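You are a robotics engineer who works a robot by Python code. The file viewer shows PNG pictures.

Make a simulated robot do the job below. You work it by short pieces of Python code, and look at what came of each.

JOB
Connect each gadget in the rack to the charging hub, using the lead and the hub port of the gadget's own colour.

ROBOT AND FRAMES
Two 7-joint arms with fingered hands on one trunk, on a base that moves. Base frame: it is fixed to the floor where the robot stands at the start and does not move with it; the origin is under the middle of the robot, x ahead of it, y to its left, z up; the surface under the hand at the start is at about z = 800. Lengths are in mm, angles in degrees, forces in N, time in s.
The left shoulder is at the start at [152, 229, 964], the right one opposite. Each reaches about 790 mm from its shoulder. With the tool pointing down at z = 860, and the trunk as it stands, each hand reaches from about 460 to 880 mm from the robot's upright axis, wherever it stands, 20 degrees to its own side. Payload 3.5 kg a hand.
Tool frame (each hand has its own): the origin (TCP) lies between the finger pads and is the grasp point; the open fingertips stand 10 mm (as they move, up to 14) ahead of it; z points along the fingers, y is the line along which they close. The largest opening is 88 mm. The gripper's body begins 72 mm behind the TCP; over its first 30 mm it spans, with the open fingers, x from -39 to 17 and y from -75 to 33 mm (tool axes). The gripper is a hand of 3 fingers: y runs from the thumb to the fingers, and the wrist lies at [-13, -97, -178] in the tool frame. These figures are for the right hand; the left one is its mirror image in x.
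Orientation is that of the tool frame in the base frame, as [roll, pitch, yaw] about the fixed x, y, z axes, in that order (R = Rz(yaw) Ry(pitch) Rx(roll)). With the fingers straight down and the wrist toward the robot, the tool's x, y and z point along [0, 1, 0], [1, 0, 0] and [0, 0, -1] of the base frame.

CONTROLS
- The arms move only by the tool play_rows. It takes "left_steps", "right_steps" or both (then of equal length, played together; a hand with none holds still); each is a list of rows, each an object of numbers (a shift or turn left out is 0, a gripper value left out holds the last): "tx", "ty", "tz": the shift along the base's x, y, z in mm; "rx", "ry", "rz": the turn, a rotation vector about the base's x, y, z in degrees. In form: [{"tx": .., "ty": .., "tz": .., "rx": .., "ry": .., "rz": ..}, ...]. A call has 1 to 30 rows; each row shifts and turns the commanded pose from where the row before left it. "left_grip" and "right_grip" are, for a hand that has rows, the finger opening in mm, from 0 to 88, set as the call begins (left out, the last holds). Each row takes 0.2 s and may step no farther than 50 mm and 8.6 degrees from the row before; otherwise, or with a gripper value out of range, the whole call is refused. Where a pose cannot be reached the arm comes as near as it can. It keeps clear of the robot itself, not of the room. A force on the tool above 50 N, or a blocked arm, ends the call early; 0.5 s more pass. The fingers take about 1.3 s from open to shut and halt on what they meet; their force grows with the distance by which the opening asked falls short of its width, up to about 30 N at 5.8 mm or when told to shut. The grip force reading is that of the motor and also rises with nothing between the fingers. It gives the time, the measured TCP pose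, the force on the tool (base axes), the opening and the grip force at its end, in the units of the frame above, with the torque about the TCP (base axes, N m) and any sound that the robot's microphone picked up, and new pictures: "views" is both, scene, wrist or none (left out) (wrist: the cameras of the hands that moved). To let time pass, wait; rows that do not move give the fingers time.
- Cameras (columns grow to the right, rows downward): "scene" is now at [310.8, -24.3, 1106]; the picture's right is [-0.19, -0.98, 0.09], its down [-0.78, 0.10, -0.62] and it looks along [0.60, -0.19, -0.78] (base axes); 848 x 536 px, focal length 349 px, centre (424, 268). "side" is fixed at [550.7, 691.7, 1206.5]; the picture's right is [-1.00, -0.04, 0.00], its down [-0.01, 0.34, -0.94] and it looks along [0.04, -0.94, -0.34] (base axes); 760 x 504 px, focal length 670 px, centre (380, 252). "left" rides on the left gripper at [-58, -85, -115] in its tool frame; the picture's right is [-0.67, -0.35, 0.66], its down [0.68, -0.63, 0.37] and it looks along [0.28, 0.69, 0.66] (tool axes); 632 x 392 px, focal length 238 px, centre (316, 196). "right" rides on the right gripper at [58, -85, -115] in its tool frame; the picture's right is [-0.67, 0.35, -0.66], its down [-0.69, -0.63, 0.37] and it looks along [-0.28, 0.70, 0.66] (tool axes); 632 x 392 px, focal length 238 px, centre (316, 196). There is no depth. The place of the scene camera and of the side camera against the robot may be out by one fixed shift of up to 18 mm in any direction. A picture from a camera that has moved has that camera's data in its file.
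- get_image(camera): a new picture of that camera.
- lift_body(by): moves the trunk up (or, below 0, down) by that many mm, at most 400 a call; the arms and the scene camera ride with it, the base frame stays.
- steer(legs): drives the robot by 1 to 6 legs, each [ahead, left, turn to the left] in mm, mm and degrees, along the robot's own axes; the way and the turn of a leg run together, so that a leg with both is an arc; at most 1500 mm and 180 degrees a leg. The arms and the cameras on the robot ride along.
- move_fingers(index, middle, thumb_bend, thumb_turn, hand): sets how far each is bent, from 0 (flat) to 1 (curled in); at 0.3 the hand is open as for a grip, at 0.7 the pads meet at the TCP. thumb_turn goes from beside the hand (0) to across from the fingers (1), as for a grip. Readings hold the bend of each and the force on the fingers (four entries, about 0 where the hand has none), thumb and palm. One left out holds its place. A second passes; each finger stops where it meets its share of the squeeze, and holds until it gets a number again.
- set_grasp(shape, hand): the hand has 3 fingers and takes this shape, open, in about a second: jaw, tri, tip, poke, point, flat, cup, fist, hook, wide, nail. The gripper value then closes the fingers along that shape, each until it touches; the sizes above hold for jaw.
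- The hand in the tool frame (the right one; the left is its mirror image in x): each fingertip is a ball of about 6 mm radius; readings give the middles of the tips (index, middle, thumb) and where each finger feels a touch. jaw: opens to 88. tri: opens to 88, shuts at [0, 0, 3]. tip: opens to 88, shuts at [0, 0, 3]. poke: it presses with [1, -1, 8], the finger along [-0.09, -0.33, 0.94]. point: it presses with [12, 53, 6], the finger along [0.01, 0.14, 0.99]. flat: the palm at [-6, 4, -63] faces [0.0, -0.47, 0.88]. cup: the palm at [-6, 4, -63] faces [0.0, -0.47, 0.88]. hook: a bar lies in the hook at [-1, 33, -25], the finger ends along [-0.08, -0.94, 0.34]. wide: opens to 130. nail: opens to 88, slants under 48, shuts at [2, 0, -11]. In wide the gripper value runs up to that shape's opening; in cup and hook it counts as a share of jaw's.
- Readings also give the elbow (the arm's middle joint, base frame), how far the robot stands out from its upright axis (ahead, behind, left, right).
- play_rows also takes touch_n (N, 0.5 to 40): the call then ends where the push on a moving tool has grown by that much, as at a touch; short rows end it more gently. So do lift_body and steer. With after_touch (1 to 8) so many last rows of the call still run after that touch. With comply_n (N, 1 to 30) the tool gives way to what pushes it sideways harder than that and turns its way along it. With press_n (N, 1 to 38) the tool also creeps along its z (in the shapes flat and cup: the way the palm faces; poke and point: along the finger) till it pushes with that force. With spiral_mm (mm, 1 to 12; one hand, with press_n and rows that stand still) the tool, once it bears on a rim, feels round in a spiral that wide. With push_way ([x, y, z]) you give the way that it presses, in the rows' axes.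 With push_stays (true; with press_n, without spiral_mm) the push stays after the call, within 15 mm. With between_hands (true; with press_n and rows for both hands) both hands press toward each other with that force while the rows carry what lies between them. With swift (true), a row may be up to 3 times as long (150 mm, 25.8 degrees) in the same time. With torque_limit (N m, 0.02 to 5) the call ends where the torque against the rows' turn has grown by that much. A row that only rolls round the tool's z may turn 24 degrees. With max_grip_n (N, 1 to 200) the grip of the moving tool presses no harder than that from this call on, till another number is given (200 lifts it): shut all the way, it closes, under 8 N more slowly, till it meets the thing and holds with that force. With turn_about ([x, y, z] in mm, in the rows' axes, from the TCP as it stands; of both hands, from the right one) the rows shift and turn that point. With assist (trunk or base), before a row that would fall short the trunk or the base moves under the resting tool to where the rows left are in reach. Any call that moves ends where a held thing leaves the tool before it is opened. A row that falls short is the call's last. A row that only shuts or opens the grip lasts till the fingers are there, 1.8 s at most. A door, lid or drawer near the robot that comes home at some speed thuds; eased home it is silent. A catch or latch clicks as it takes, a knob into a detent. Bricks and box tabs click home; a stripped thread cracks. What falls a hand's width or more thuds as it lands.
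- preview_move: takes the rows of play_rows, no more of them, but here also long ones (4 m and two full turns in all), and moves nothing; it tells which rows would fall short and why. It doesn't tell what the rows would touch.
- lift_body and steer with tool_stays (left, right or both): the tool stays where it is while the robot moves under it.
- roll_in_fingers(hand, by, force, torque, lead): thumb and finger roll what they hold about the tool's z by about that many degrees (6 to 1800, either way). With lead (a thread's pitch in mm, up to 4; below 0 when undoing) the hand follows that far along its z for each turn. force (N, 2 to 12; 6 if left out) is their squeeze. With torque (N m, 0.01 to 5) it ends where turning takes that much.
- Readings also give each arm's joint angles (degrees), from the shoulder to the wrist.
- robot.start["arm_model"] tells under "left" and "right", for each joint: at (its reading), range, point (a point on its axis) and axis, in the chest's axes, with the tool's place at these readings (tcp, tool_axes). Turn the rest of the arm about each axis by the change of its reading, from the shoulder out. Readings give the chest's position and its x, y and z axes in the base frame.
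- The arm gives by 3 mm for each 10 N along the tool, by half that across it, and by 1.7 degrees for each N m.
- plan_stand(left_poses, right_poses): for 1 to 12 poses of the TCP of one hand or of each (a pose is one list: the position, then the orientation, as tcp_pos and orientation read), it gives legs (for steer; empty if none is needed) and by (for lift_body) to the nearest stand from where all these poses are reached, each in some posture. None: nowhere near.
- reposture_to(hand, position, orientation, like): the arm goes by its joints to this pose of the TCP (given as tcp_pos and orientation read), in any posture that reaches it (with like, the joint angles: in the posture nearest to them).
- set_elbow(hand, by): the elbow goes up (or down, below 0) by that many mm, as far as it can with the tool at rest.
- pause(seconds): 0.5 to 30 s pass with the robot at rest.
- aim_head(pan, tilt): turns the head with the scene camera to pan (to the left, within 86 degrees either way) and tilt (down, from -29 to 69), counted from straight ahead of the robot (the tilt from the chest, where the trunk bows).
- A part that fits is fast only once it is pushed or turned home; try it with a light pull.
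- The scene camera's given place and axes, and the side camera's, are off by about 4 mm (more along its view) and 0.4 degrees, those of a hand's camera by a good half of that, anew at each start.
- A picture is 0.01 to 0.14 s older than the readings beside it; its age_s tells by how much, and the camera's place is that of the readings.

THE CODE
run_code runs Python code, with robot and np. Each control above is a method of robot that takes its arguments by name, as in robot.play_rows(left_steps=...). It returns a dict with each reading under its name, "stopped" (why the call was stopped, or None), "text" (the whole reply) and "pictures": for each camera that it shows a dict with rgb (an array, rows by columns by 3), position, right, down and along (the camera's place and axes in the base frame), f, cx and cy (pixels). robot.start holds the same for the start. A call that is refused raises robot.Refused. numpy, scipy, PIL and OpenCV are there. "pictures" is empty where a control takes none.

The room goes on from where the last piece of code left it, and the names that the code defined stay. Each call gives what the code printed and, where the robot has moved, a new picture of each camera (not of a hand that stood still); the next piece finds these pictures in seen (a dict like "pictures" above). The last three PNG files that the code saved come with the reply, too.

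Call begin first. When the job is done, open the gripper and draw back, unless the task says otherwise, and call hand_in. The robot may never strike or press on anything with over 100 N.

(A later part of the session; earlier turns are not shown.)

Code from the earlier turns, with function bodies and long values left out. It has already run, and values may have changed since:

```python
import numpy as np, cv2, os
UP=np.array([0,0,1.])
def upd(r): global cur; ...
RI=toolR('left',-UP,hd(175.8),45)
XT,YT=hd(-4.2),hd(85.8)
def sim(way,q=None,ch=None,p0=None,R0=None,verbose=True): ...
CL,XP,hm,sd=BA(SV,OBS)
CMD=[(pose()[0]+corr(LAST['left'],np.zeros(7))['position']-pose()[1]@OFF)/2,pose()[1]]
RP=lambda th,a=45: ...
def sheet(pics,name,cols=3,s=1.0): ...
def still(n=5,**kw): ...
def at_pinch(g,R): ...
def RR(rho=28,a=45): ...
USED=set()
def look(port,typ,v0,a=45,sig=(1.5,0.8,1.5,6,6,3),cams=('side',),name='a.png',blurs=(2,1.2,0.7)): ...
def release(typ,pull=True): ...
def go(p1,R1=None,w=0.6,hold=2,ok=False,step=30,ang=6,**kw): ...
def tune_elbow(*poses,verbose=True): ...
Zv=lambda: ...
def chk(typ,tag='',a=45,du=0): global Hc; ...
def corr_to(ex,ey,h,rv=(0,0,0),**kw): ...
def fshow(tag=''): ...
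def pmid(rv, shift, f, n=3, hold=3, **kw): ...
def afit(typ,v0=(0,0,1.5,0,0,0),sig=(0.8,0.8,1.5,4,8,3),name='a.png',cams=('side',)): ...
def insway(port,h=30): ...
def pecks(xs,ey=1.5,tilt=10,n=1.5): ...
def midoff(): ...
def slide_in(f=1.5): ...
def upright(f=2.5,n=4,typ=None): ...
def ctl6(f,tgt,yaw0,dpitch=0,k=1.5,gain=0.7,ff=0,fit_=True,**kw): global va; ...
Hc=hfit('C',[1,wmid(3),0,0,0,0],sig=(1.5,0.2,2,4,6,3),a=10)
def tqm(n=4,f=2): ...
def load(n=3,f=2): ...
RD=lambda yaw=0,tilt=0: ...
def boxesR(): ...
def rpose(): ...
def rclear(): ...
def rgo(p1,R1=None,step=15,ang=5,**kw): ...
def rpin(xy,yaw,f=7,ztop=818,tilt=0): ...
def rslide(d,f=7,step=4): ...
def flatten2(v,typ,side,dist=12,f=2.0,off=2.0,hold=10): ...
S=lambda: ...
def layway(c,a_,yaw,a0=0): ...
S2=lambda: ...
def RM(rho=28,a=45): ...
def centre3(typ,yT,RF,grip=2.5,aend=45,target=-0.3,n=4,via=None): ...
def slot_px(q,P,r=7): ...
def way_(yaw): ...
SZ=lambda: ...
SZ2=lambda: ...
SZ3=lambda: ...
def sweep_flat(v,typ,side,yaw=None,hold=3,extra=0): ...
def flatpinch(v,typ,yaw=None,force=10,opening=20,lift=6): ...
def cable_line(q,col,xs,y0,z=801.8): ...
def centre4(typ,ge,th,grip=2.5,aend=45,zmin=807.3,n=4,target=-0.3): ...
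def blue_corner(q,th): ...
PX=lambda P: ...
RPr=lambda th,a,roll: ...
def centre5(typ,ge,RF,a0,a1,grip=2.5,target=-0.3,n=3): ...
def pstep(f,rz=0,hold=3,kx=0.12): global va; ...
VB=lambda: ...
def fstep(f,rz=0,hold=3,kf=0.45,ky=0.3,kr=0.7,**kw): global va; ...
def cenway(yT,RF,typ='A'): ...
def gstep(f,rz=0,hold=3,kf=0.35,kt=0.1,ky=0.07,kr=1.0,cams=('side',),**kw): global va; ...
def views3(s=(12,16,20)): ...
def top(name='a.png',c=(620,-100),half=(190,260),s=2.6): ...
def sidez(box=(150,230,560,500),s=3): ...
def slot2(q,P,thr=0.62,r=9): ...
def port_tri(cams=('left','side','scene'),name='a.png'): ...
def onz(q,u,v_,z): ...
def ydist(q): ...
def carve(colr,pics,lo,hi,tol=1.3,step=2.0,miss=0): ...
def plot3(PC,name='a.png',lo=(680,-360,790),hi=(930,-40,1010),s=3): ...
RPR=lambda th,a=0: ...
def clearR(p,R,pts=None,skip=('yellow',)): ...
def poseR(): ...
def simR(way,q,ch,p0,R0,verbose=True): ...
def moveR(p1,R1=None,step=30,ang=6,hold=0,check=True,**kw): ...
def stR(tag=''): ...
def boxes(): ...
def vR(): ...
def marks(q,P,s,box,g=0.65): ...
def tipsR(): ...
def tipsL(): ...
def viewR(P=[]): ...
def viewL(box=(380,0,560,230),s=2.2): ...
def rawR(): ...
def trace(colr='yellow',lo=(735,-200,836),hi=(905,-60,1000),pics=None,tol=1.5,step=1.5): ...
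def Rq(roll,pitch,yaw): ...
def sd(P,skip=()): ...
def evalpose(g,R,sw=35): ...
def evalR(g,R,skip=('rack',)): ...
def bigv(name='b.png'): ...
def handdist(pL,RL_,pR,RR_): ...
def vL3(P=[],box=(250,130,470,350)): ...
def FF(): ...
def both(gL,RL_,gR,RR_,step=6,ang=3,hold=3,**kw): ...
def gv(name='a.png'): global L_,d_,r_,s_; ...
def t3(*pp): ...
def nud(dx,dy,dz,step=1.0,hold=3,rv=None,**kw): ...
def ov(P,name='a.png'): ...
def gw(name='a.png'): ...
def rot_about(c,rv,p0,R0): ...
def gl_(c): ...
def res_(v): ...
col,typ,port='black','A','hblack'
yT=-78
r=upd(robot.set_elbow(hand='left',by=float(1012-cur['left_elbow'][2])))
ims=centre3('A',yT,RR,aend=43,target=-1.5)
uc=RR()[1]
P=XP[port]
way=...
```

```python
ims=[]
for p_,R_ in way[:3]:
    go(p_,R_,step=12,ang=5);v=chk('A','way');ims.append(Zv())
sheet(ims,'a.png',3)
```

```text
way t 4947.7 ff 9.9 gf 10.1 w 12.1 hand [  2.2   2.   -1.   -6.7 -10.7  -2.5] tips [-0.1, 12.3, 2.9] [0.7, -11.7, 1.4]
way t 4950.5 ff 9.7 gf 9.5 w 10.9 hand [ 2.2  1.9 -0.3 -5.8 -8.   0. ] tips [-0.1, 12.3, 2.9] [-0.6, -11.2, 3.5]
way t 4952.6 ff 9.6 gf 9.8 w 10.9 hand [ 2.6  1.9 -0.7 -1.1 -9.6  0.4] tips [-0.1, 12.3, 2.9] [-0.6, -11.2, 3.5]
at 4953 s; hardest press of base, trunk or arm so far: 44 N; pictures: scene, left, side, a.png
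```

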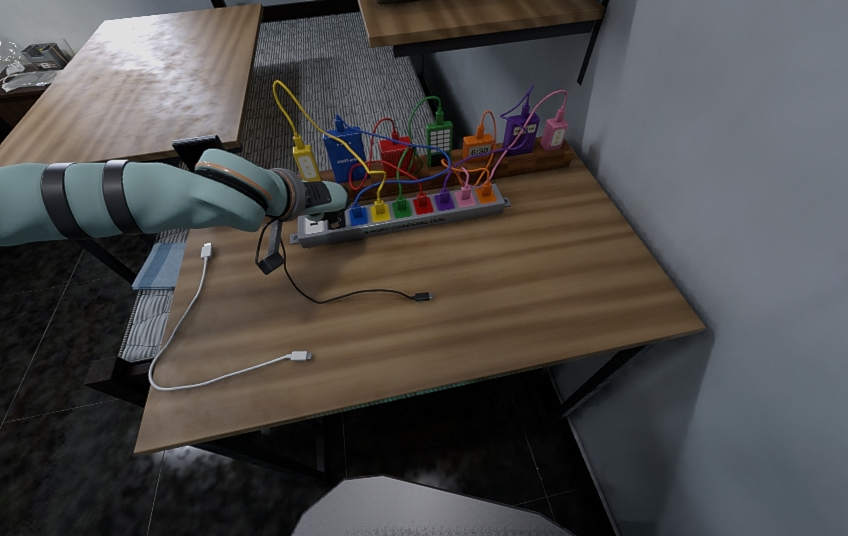

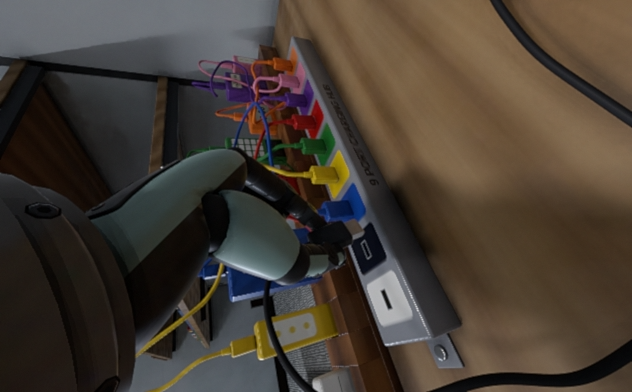

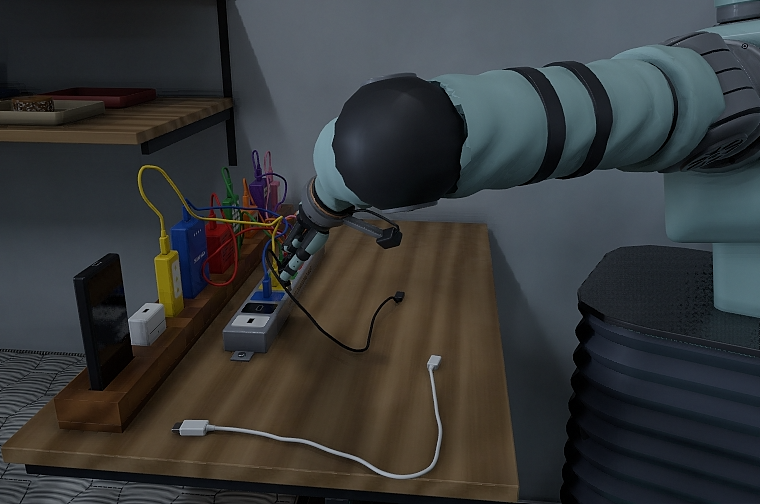

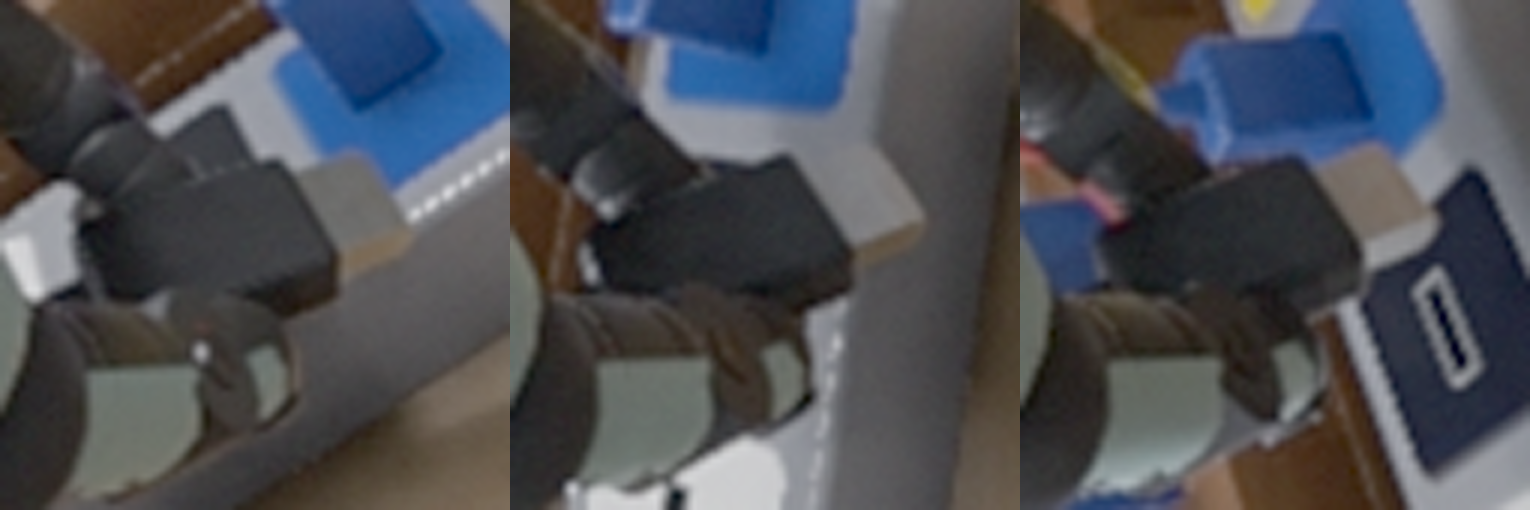

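```python
go(*way[3],step=8,ang=4)
tune_elbow(*insway(port,40))
v=chk('A','hover')
Lk=look(port,typ,Hc['v'],sig=(1.5,0.4,1.5,4,8,4),cams=('side',))
```

```text
elbow: q3 -60 score 44 dz -22 [ 53  80 -59 117  42 -36   8] 1091
hover t 4955.4 ff 9.6 gf 10.5 w 10.9 hand [  2.8   1.9  -0.7   1.8 -11.4  -0.1] tips [-0.1, 12.3, 2.9] [-0.6, -11.2, 3.5]
cam fix [-0.63 -0.51 -0.47] 1 rms 0.0
hand [  2.7    1.66  -0.48   1.13 -10.05   0.49] shift [-0.66 -0.08 -0.19] | tip-port (x,y,z) [-4.36, -2.46, 22.4] tilt [ 0.39 10.15 -1.23] tool-cmd [-1.02 -0.81  0.17]
at 4955 s; hardest press of base, trunk or arm so far: 44 N; pictures: scene, left, side, a.png
```

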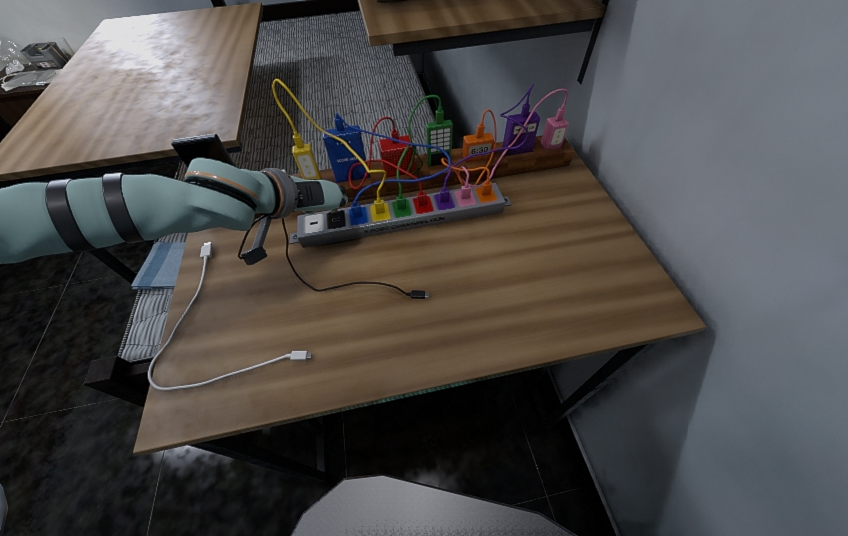

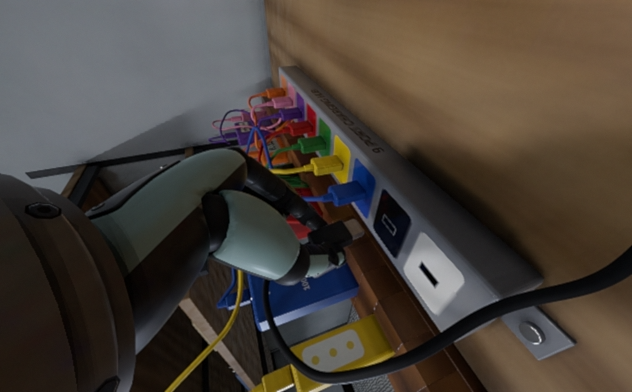

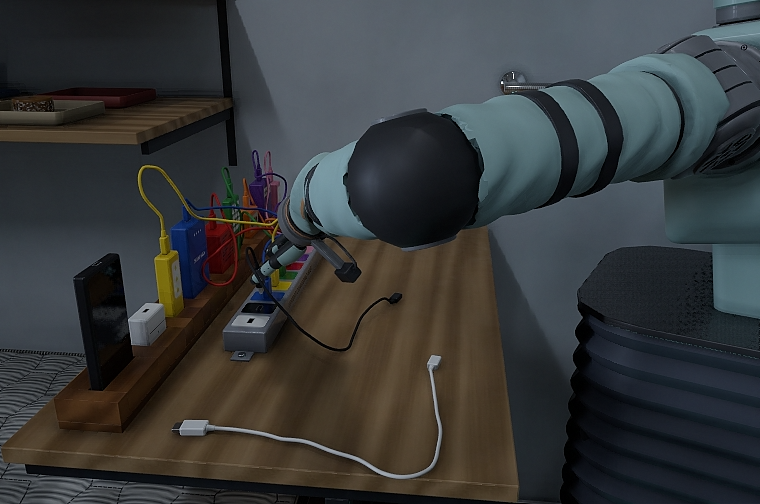

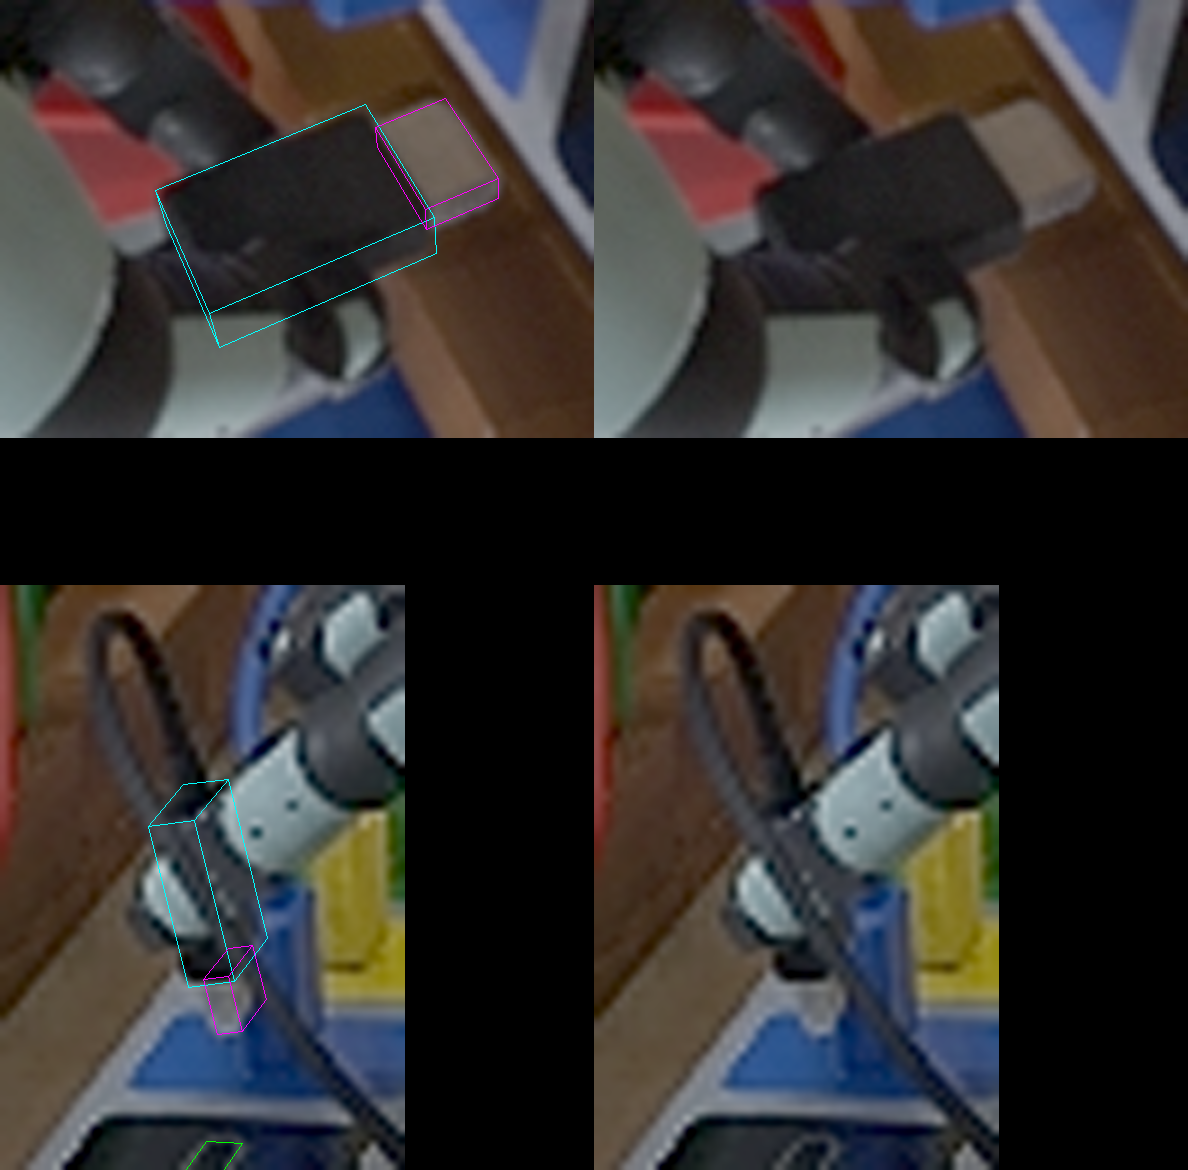

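```python
corr_to(0,0.5,8,rv=-YT*8+UP*1)
Lk=look(port,typ,Lk['v'],sig=(1.5,0.4,1.5,4,8,4),cams=('side',))
VREF=Lk['v'].copy()
print(cur['left_joint angles'])
```

```text
cam fix [-0.19 -0.62  0.19] 1 rms 0.0
hand [ 2.25  1.75 -0.78 -0.54 -5.81 -0.23] shift [-0.8  -0.42 -0.27] | tip-port (x,y,z) [2.82, 0.94, 8.02] tilt [-0.15 -2.42  1.76] tool-cmd [-0.14 -0.51 -0.33]
[42.6, 76.0, -52.2, 118.1, 22.6, -39.8, 15.5]
at 4957 s; hardest press of base, trunk or arm so far: 44 N; pictures: scene, left, side, a.png
```

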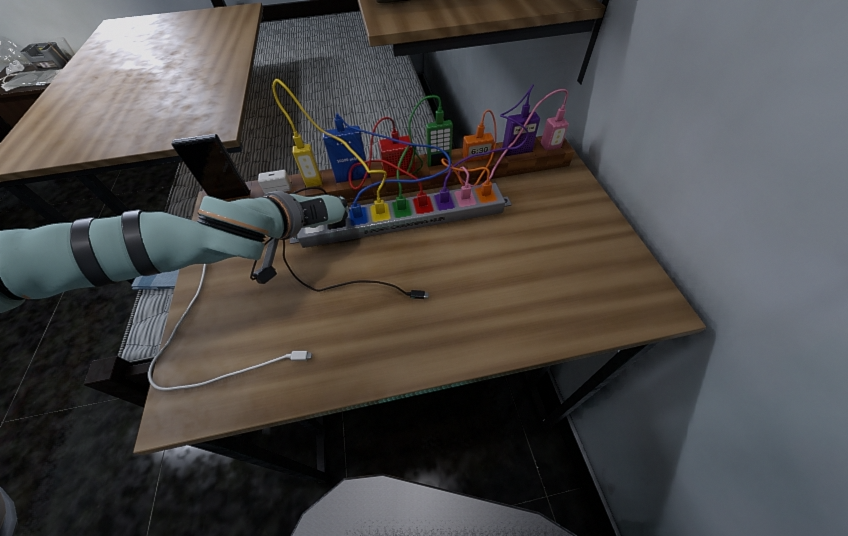

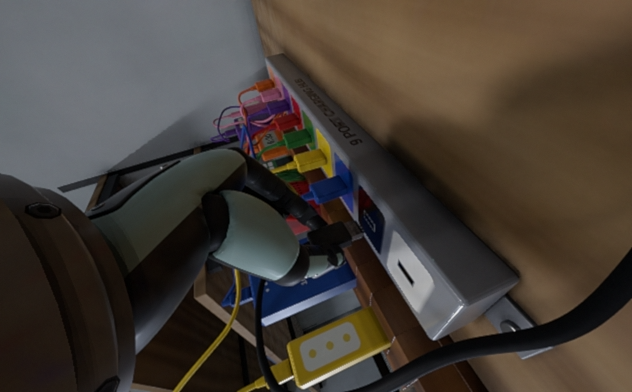

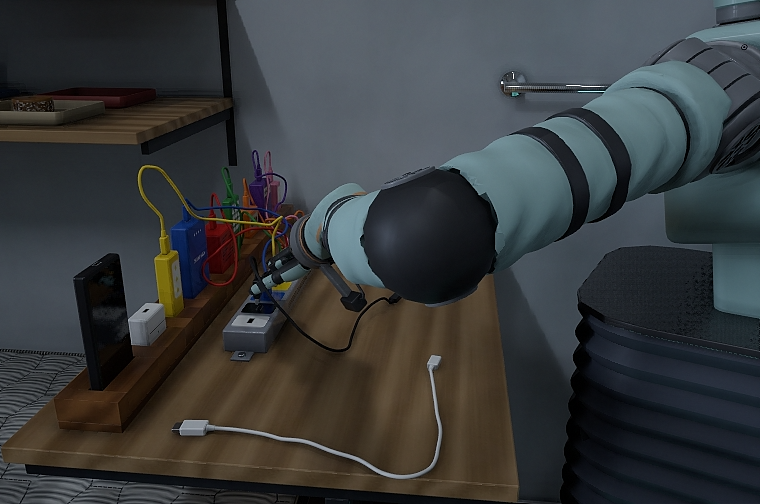

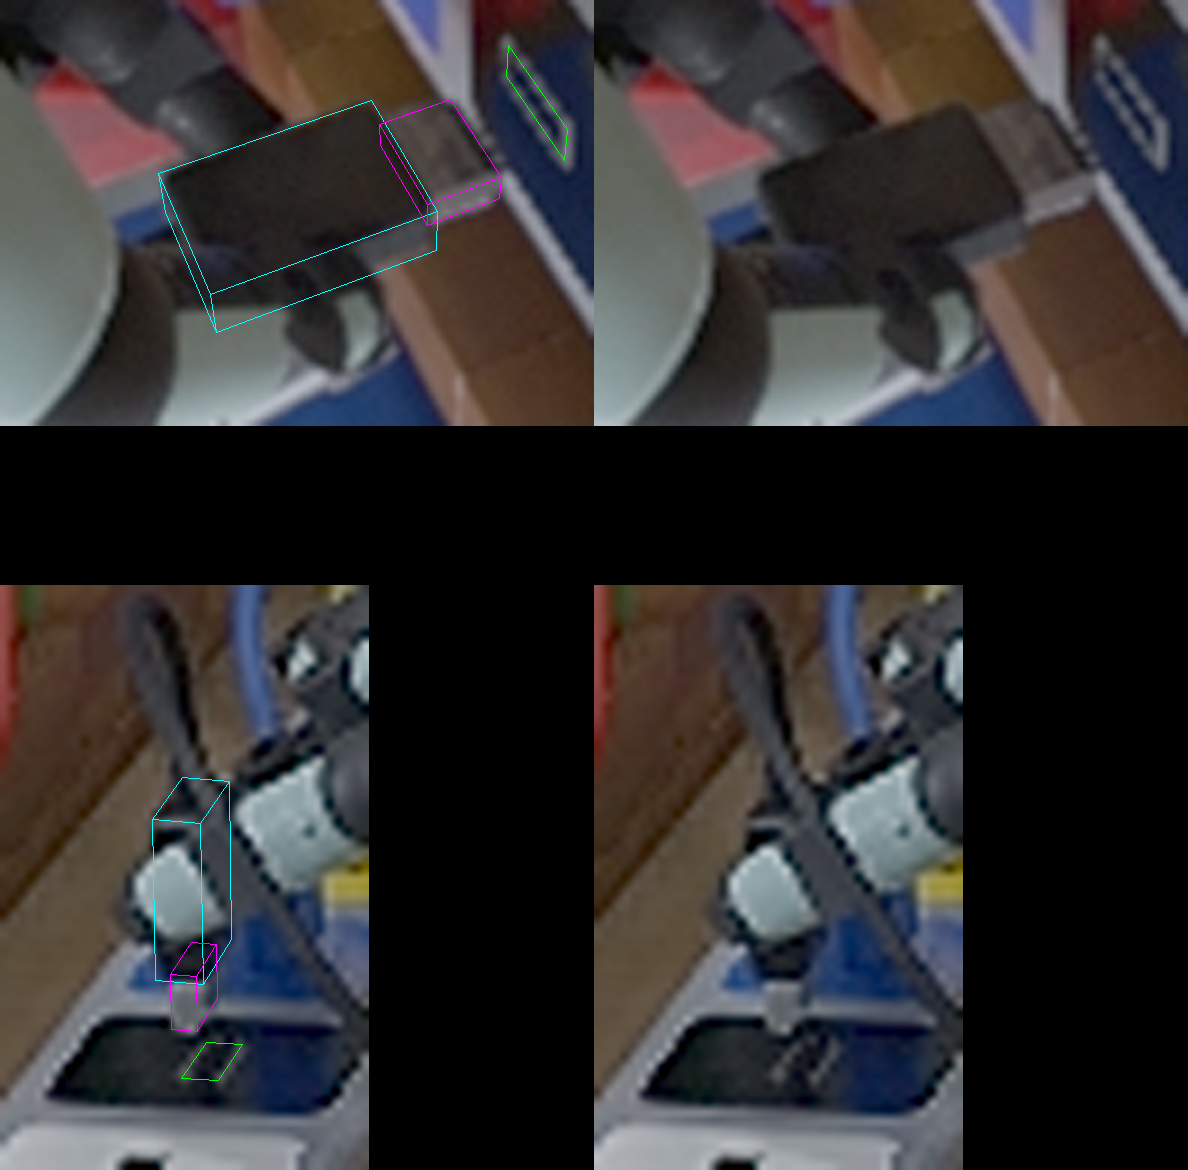

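```python
corr_to(0.3,1.5,4,rv=XT*10+YT*1.5-UP*1)
ims=[];ok=pecks([0.3,-0.3,0.9,-0.9,1.5]);print(ok)
sheet(ims[-6:],'a.png',2)
```

```text
peck 0.3 air [0.2 1.3 3.4] down [ 1.2  1.6 -1.1] corner -2.1 F [ 0.2 -0.7 -0.2]
True
at 4963 s; hardest press of base, trunk or arm so far: 44 N; pictures: scene, left, side, a.png
```

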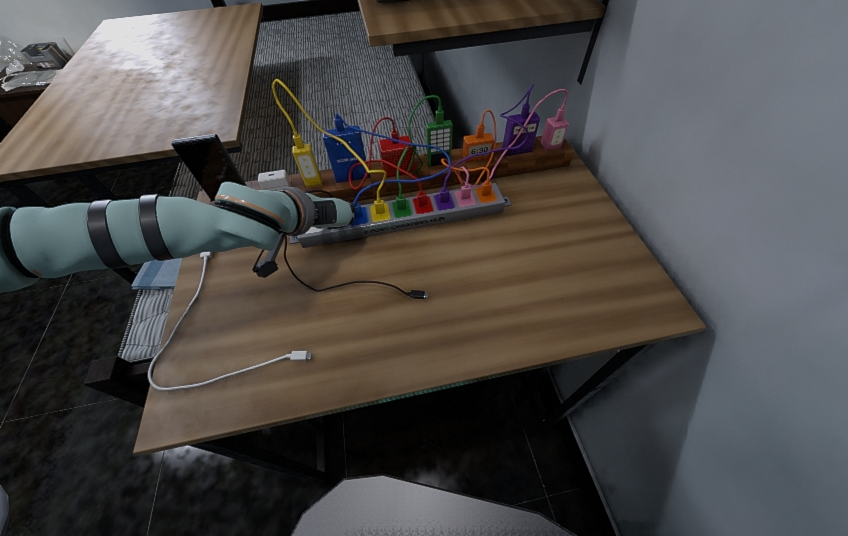

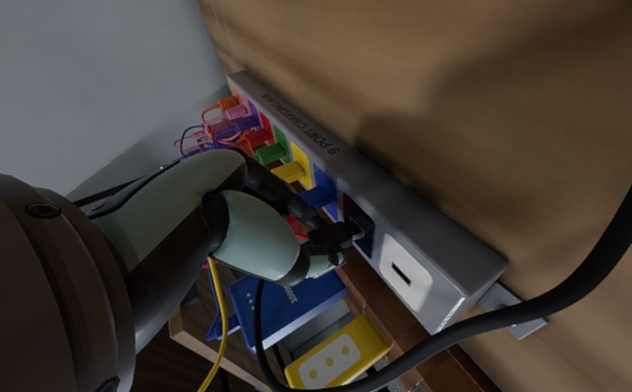

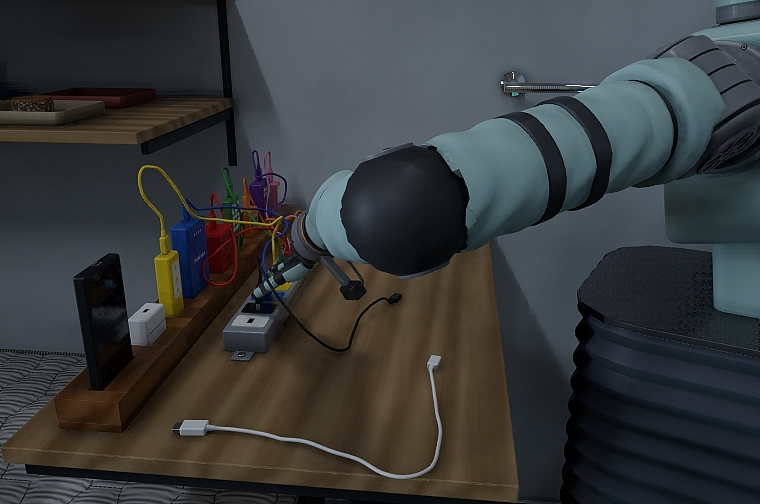

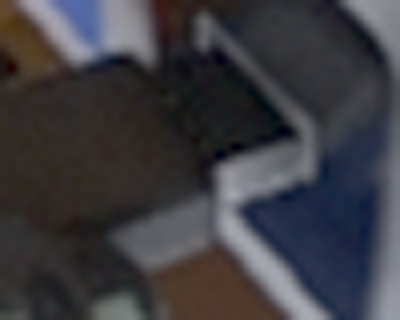

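```python
MO=midoff();print('MO',MO)
ims=[];slide_in();upright()
va=afit(typ)
sheet(ims,'b.png',4)
```

```text
MO [-1.67  1.27 23.61]
slide e [ 0.6  0.9 -1.1] F [0.4 0.1 1. ]
slide e [ 0.7  0.1 -1.4] F [0.4 0.  1.2]
slide e [ 0.2 -0.4 -1.5] F [-0.   0.5  1.4]
slide e [ 0.9 -1.4 -2. ] F [0.6 1.4 1.5]
up depth 2.4 mid [-1.  -2.5 21.2] line y-0 r7 gz 20.9 F [-0.2  1.   2.2] hand [ 6. -6.  2.] ff 9.0  
up depth 2.4 mid [-1.7 -2.1 21.2] line y-0 r4 gz 20.9 F [-0.1  1.3  2.4] hand [ 3. -6. -0.] ff 8.5  
up depth 2.6 mid [-1.2 -0.3 21. ] line y-1 r0 gz 21.4 F [0.2 0.7 2.5] hand [ 2. -6. -3.] ff 9.4  
up depth 2.9 mid [-3.1  0.8 20.7] line y1 r-1 gz 21.2 F [-0.   0.1  1.9] hand [ 1. -6. -0.] ff 9.5  
afit port [ 1.2 -0.6] depth 1.9 tilt [ 2.9 -3.4  0.1] sd [0.2 0.2 0.1 0.5 0.5 0.6]
at 4973 s; hardest press of base, trunk or arm so far: 44 N; pictures: scene, left, side, a.png, b.png
```

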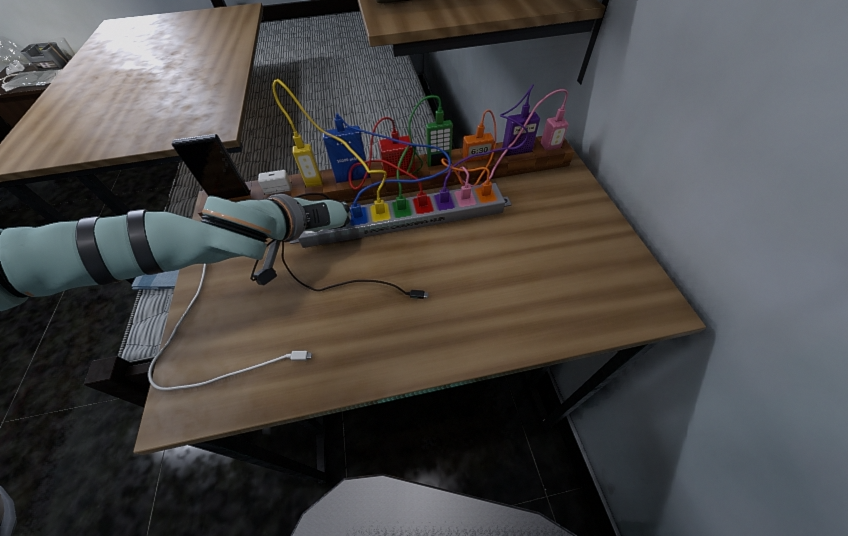

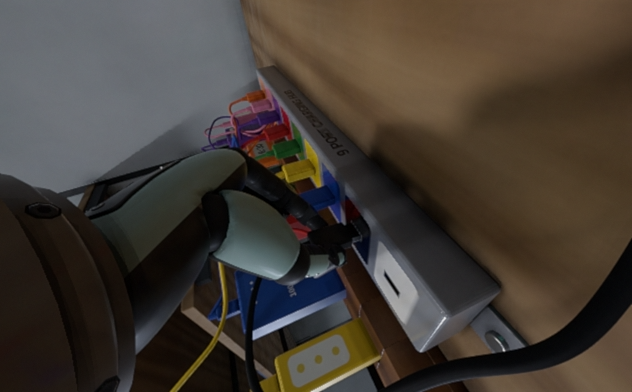

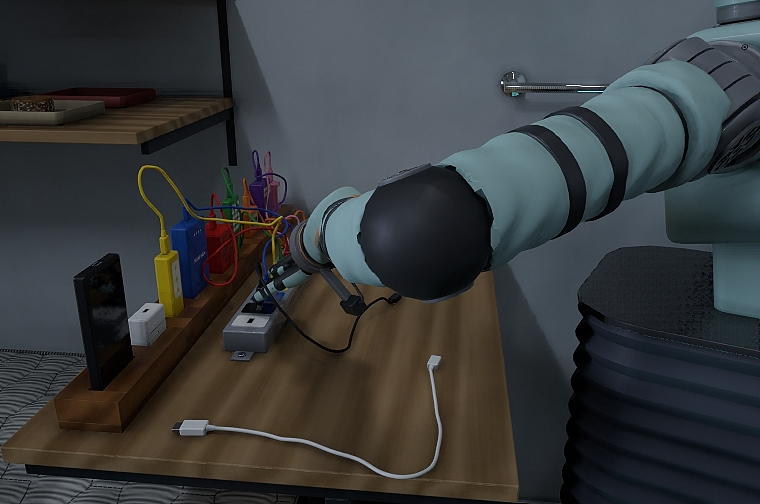

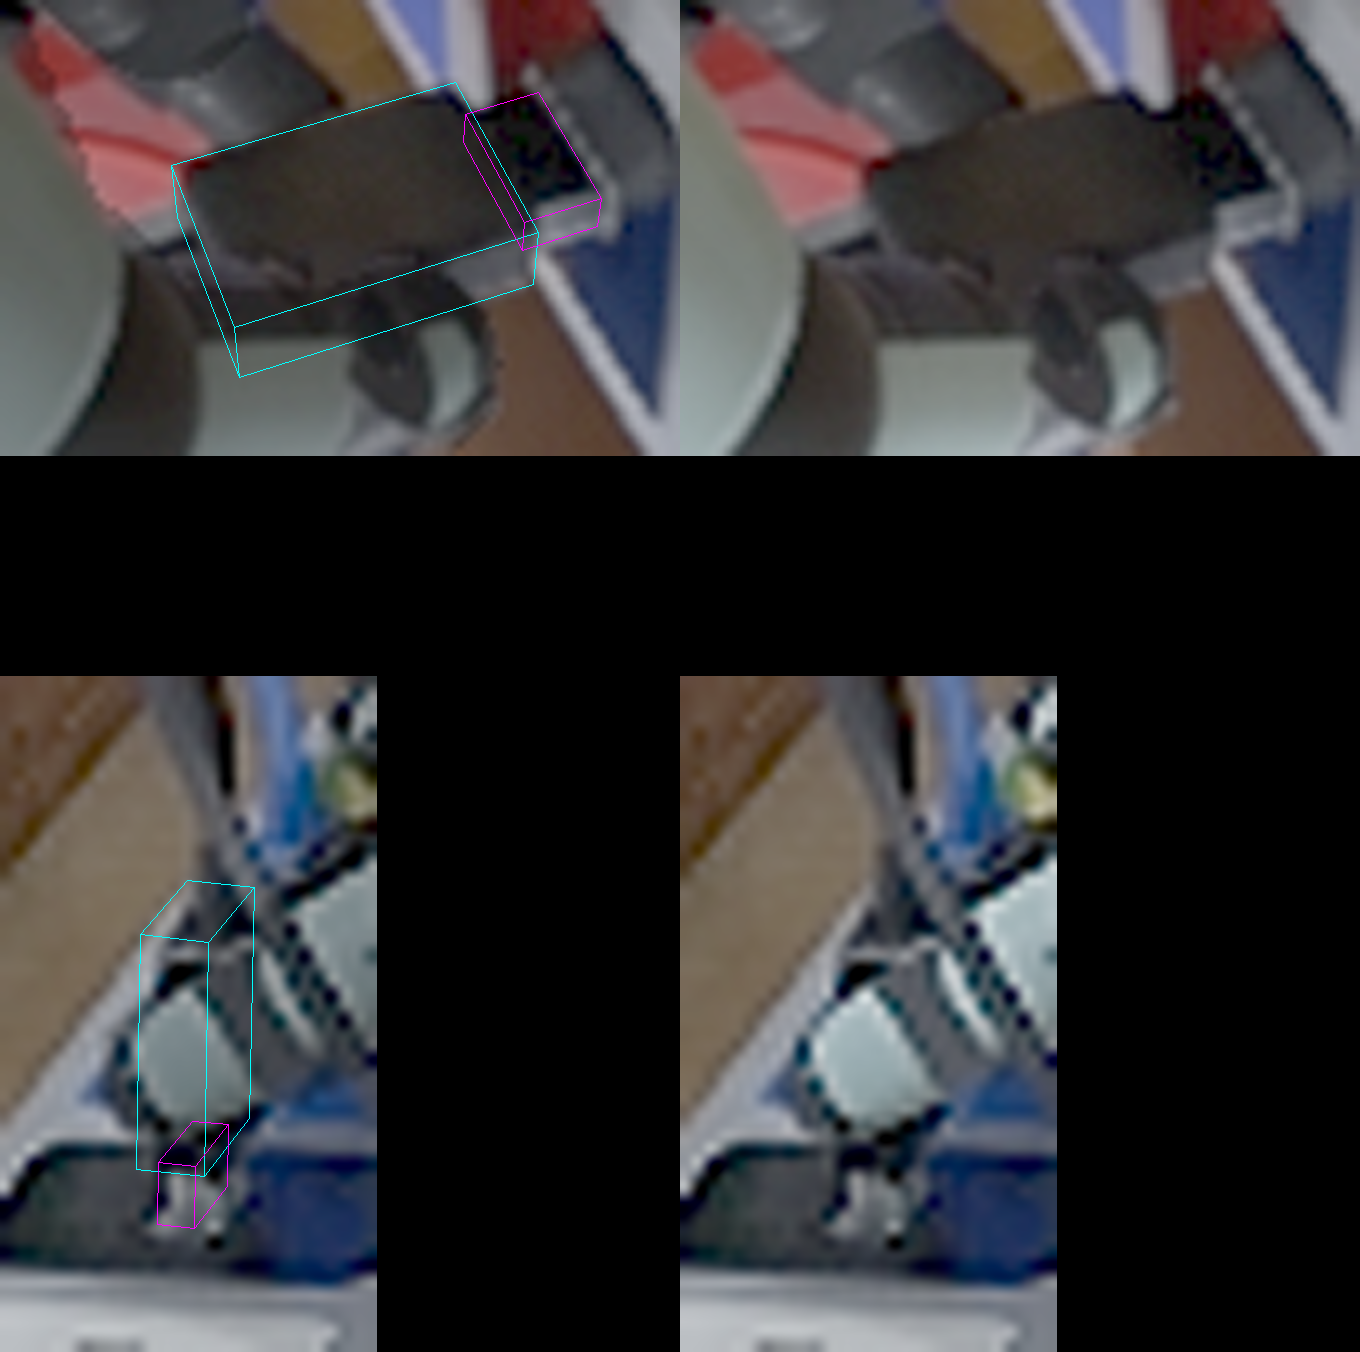

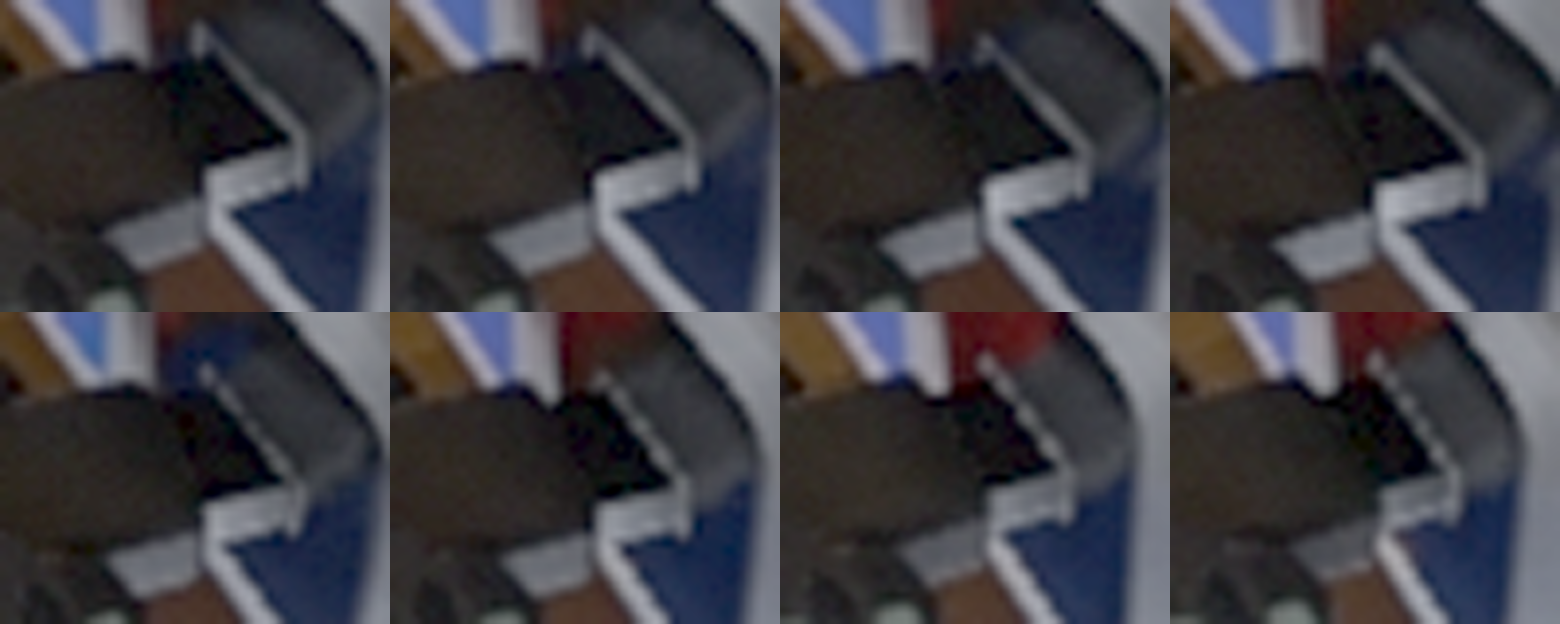

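```python
tgt=(-0.6,0.3);yaw0=0;ims=[]
still(4,left_grip=0,max_grip_n=7)
for i in range(5):
    ctl6(3.2,tgt,yaw0,dpitch=4.3,k=1.2,gain=0.5)
sheet(ims,'b.png',5)
print(cur['left_joint angles'])
```

```text
f3.2 mid [-1.8 -0.1 20.1] line y1 r1 gz 20.8 F [ 0.2 -0.2  3. ] hand [ 1. -2. -2.] ff 7.1  
afit port [ 1.1 -0.9] depth 1.9 tilt [-0.6 -6.3 -0.3] sd [0.2 0.2 0.1 0.5 0.6 0.6]
f3.2 mid [ 0.1 -0.1 19.9] line y0 r0 gz 20.6 F [0.1 0.2 3.3] hand [ 1.  2. -2.] ff 7.2  
afit port [ 1.  -0.2] depth 2.2 tilt [-1.2 -4.4  1.5] sd [0.2 0.2 0.1 0.6 0.6 0.6]
f3.2 mid [-0.5  0.1 19.5] line y0 r1 gz 20.2 F [ 0.8 -0.3  3.5] hand [ 1.  6. -2.] ff 7.4  
afit port [0.6 0.2] depth 2.5 tilt [ 0.2 -3.5  2.7] sd [0.2 0.2 0.2 0.8 0.8 0.6]
f3.2 mid [-0.1  0.6 19.5] line y-0 r-1 gz 20.0 F [0.6 0.1 2.8] hand [ 0. 11. -2.] ff 7.4  
afit port [-0.   0.7] depth 2.6 tilt [2.8 2.  1.7] sd [0.2 0.2 0.2 0.9 0.9 0.7]
f3.2 mid [-0.8  1.9 19.8] line y-2 r0 gz 20.0 F [ 0.6 -0.8  3.1] hand [ 0. 15. -2.] ff 7.8  
afit port [-0.1  0.4] depth 2.7 tilt [2.8 2.7 1.3] sd [0.2 0.2 0.2 1.  1.  0.8]
[68.0, 80.6, -76.2, 107.2, 76.3, -26.8, -17.1]
at 4981 s; hardest press of base, trunk or arm so far: 44 N; pictures: scene, left, side, b.png
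```

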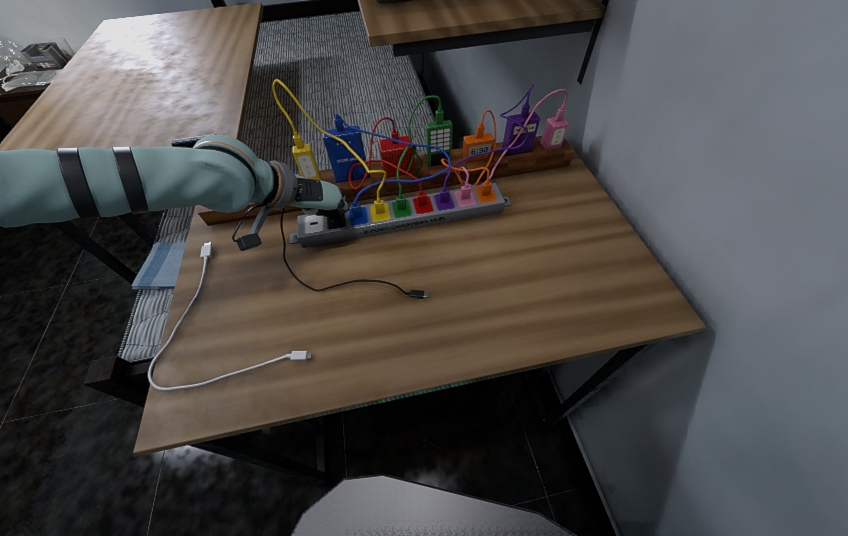

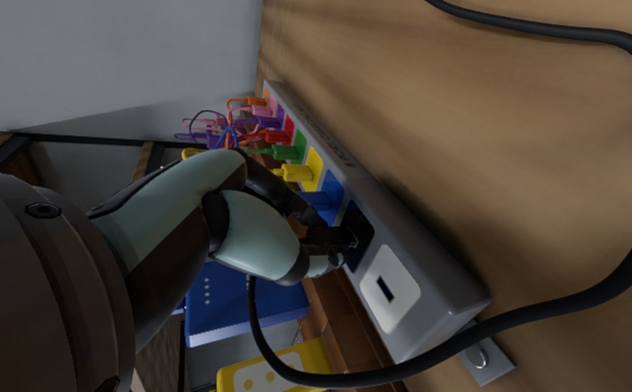

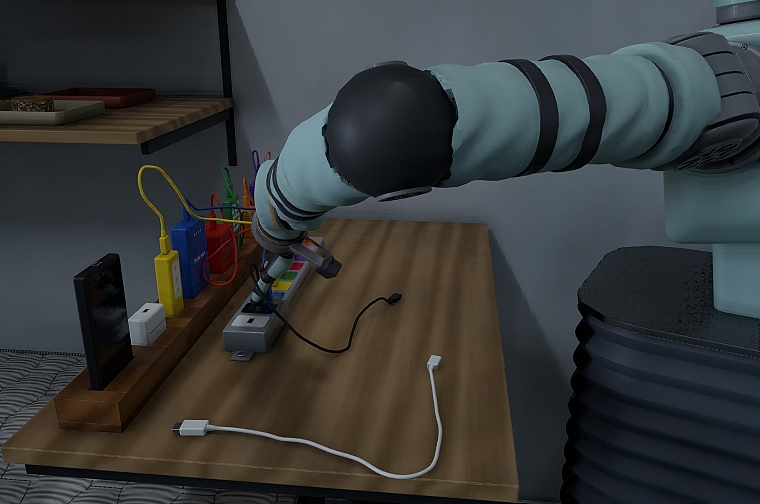

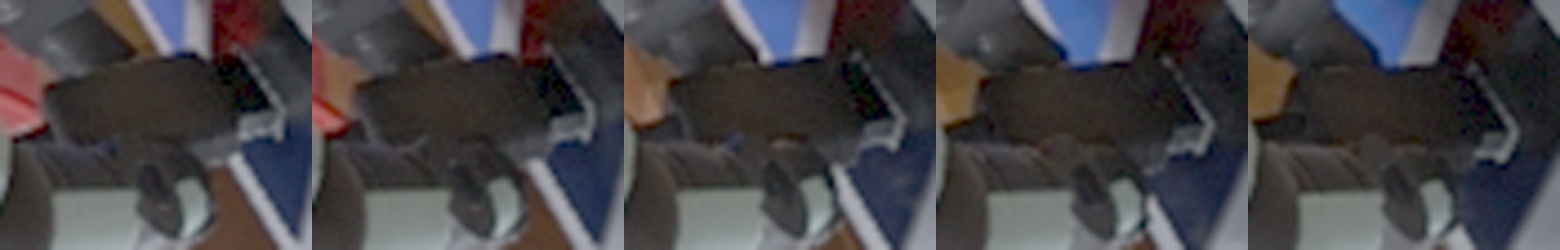

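```python
still(4,left_grip=0,max_grip_n=11);ims=[]
for f in (5,7,9,10.5,11.5,12.5):
    if ctl6(f,tgt,yaw0,fit_=False,k=1,gain=0.5): print('SNAP');break
sheet(ims,'a.png',6)
sheet(views3(),'b.png',3)
```

```text
f5.0 mid [-0.9  0.2 18.9] line y-2 r-0 gz 19.3 F [ 0.6 -0.   4.4] hand [-0. 15.  0.] ff 10.7  
f7.0 mid [-0.9 -0.3 17.4] line y-1 r-1 gz 17.7 F [0.9 0.3 6.5] hand [-0. 15.  2.] ff 10.7  
f9.0 mid [-0.6 -0.4 17. ] line y-0 r-1 gz 17.3 F [0.8 0.5 8.3] hand [-0. 15.  2.] ff 10.7  
f10.5 mid [-0.6  0.1 16.2] line y-0 r-0 gz 16.6 F [0.8 0.1 9.6] hand [-0. 15.  2.] ff 11.1  
f11.5 mid [-0.6  0.7 15.8] line y-0 r-0 gz 16.1 F [ 0.7 -0.2 10.9] hand [-0. 15.  2.] ff 11.1  
f12.5 mid [-0.9  0.5 11.8] line y-0 r-0 gz 12.1 F [1.6 0.7 9.8] hand [-0. 15.  2.] ff 10.9  ['heard: snap']
SNAP
at 4990 s; hardest press of base, trunk or arm so far: 44 N; pictures: scene, left, side, a.png, b.png
```

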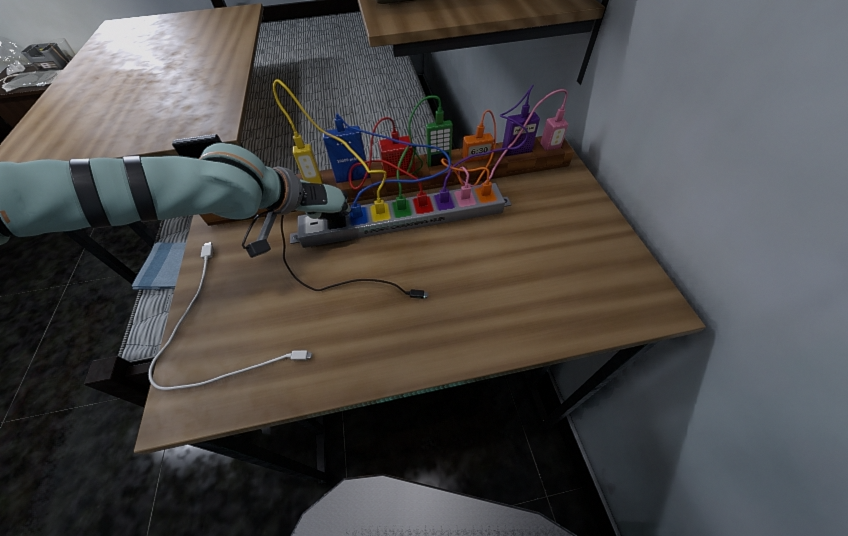

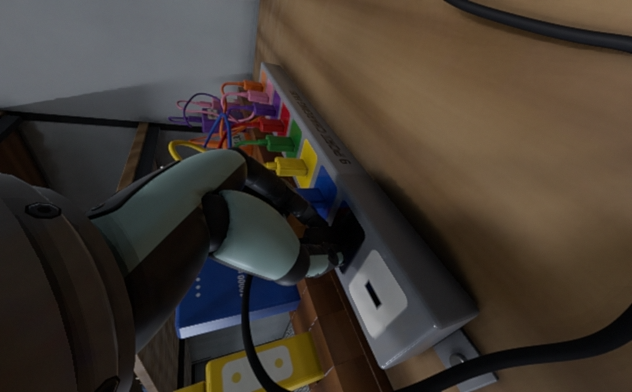

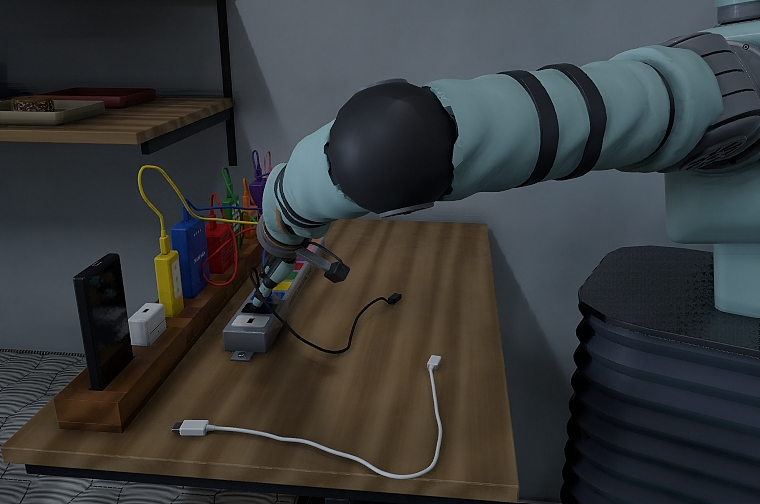

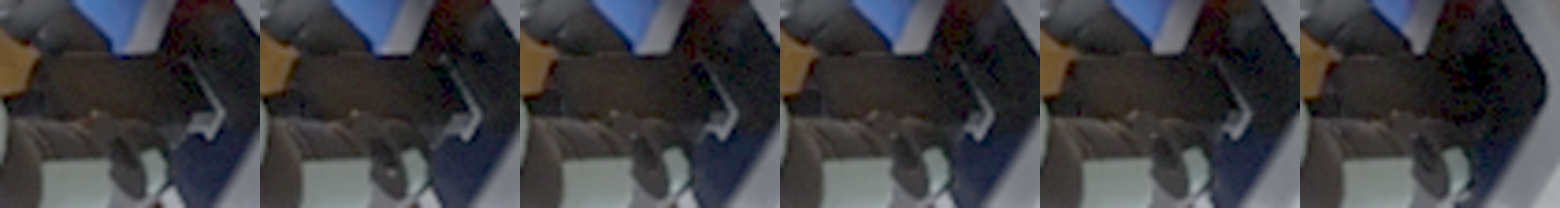

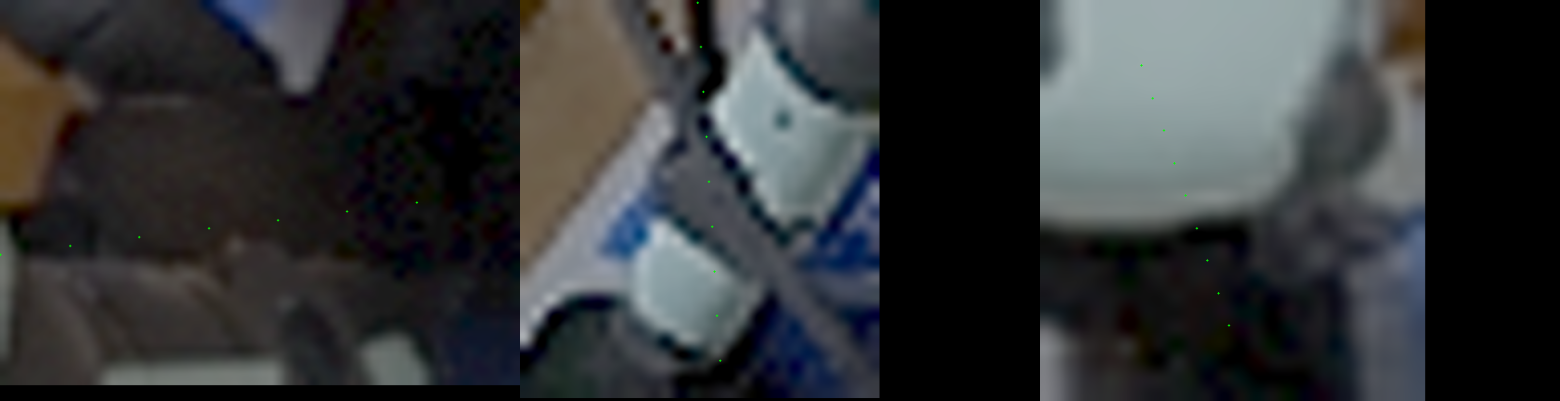

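```python
pmid([0,0,0],[0,0,0],13,n=1,hold=4);fshow('home')
pmid(XT*2,[0,0,0],4,n=1,hold=4);release(typ,pull=False);USED.add(port)
print(CMD[0],cur['left_width'])
```

```text
home mid [-0.1  1.5 10.9] line y3 r0 gz 11.3 F [ 1.4  1.1 12.3] hand [-0. 15.  2.] ff 11.3  
t 4999.6 stop None dev [0.52 0.47 0.11] [ 0.1  -0.02  0.01] F [-0.2, -0.2, 0.5] [-0.07, -0.04, -0.01] w 25.7 gf 0.1 ff [0.0, 0.0, 0.1, 0.0, 0.1, 0.1] q [ 70.  84. -71. 117.  72. -40.   1.] 
[ 710.68 -120.67  898.69] 25.7
at 5000 s; hardest press of base, trunk or arm so far: 44 N; pictures: scene, left, side
```

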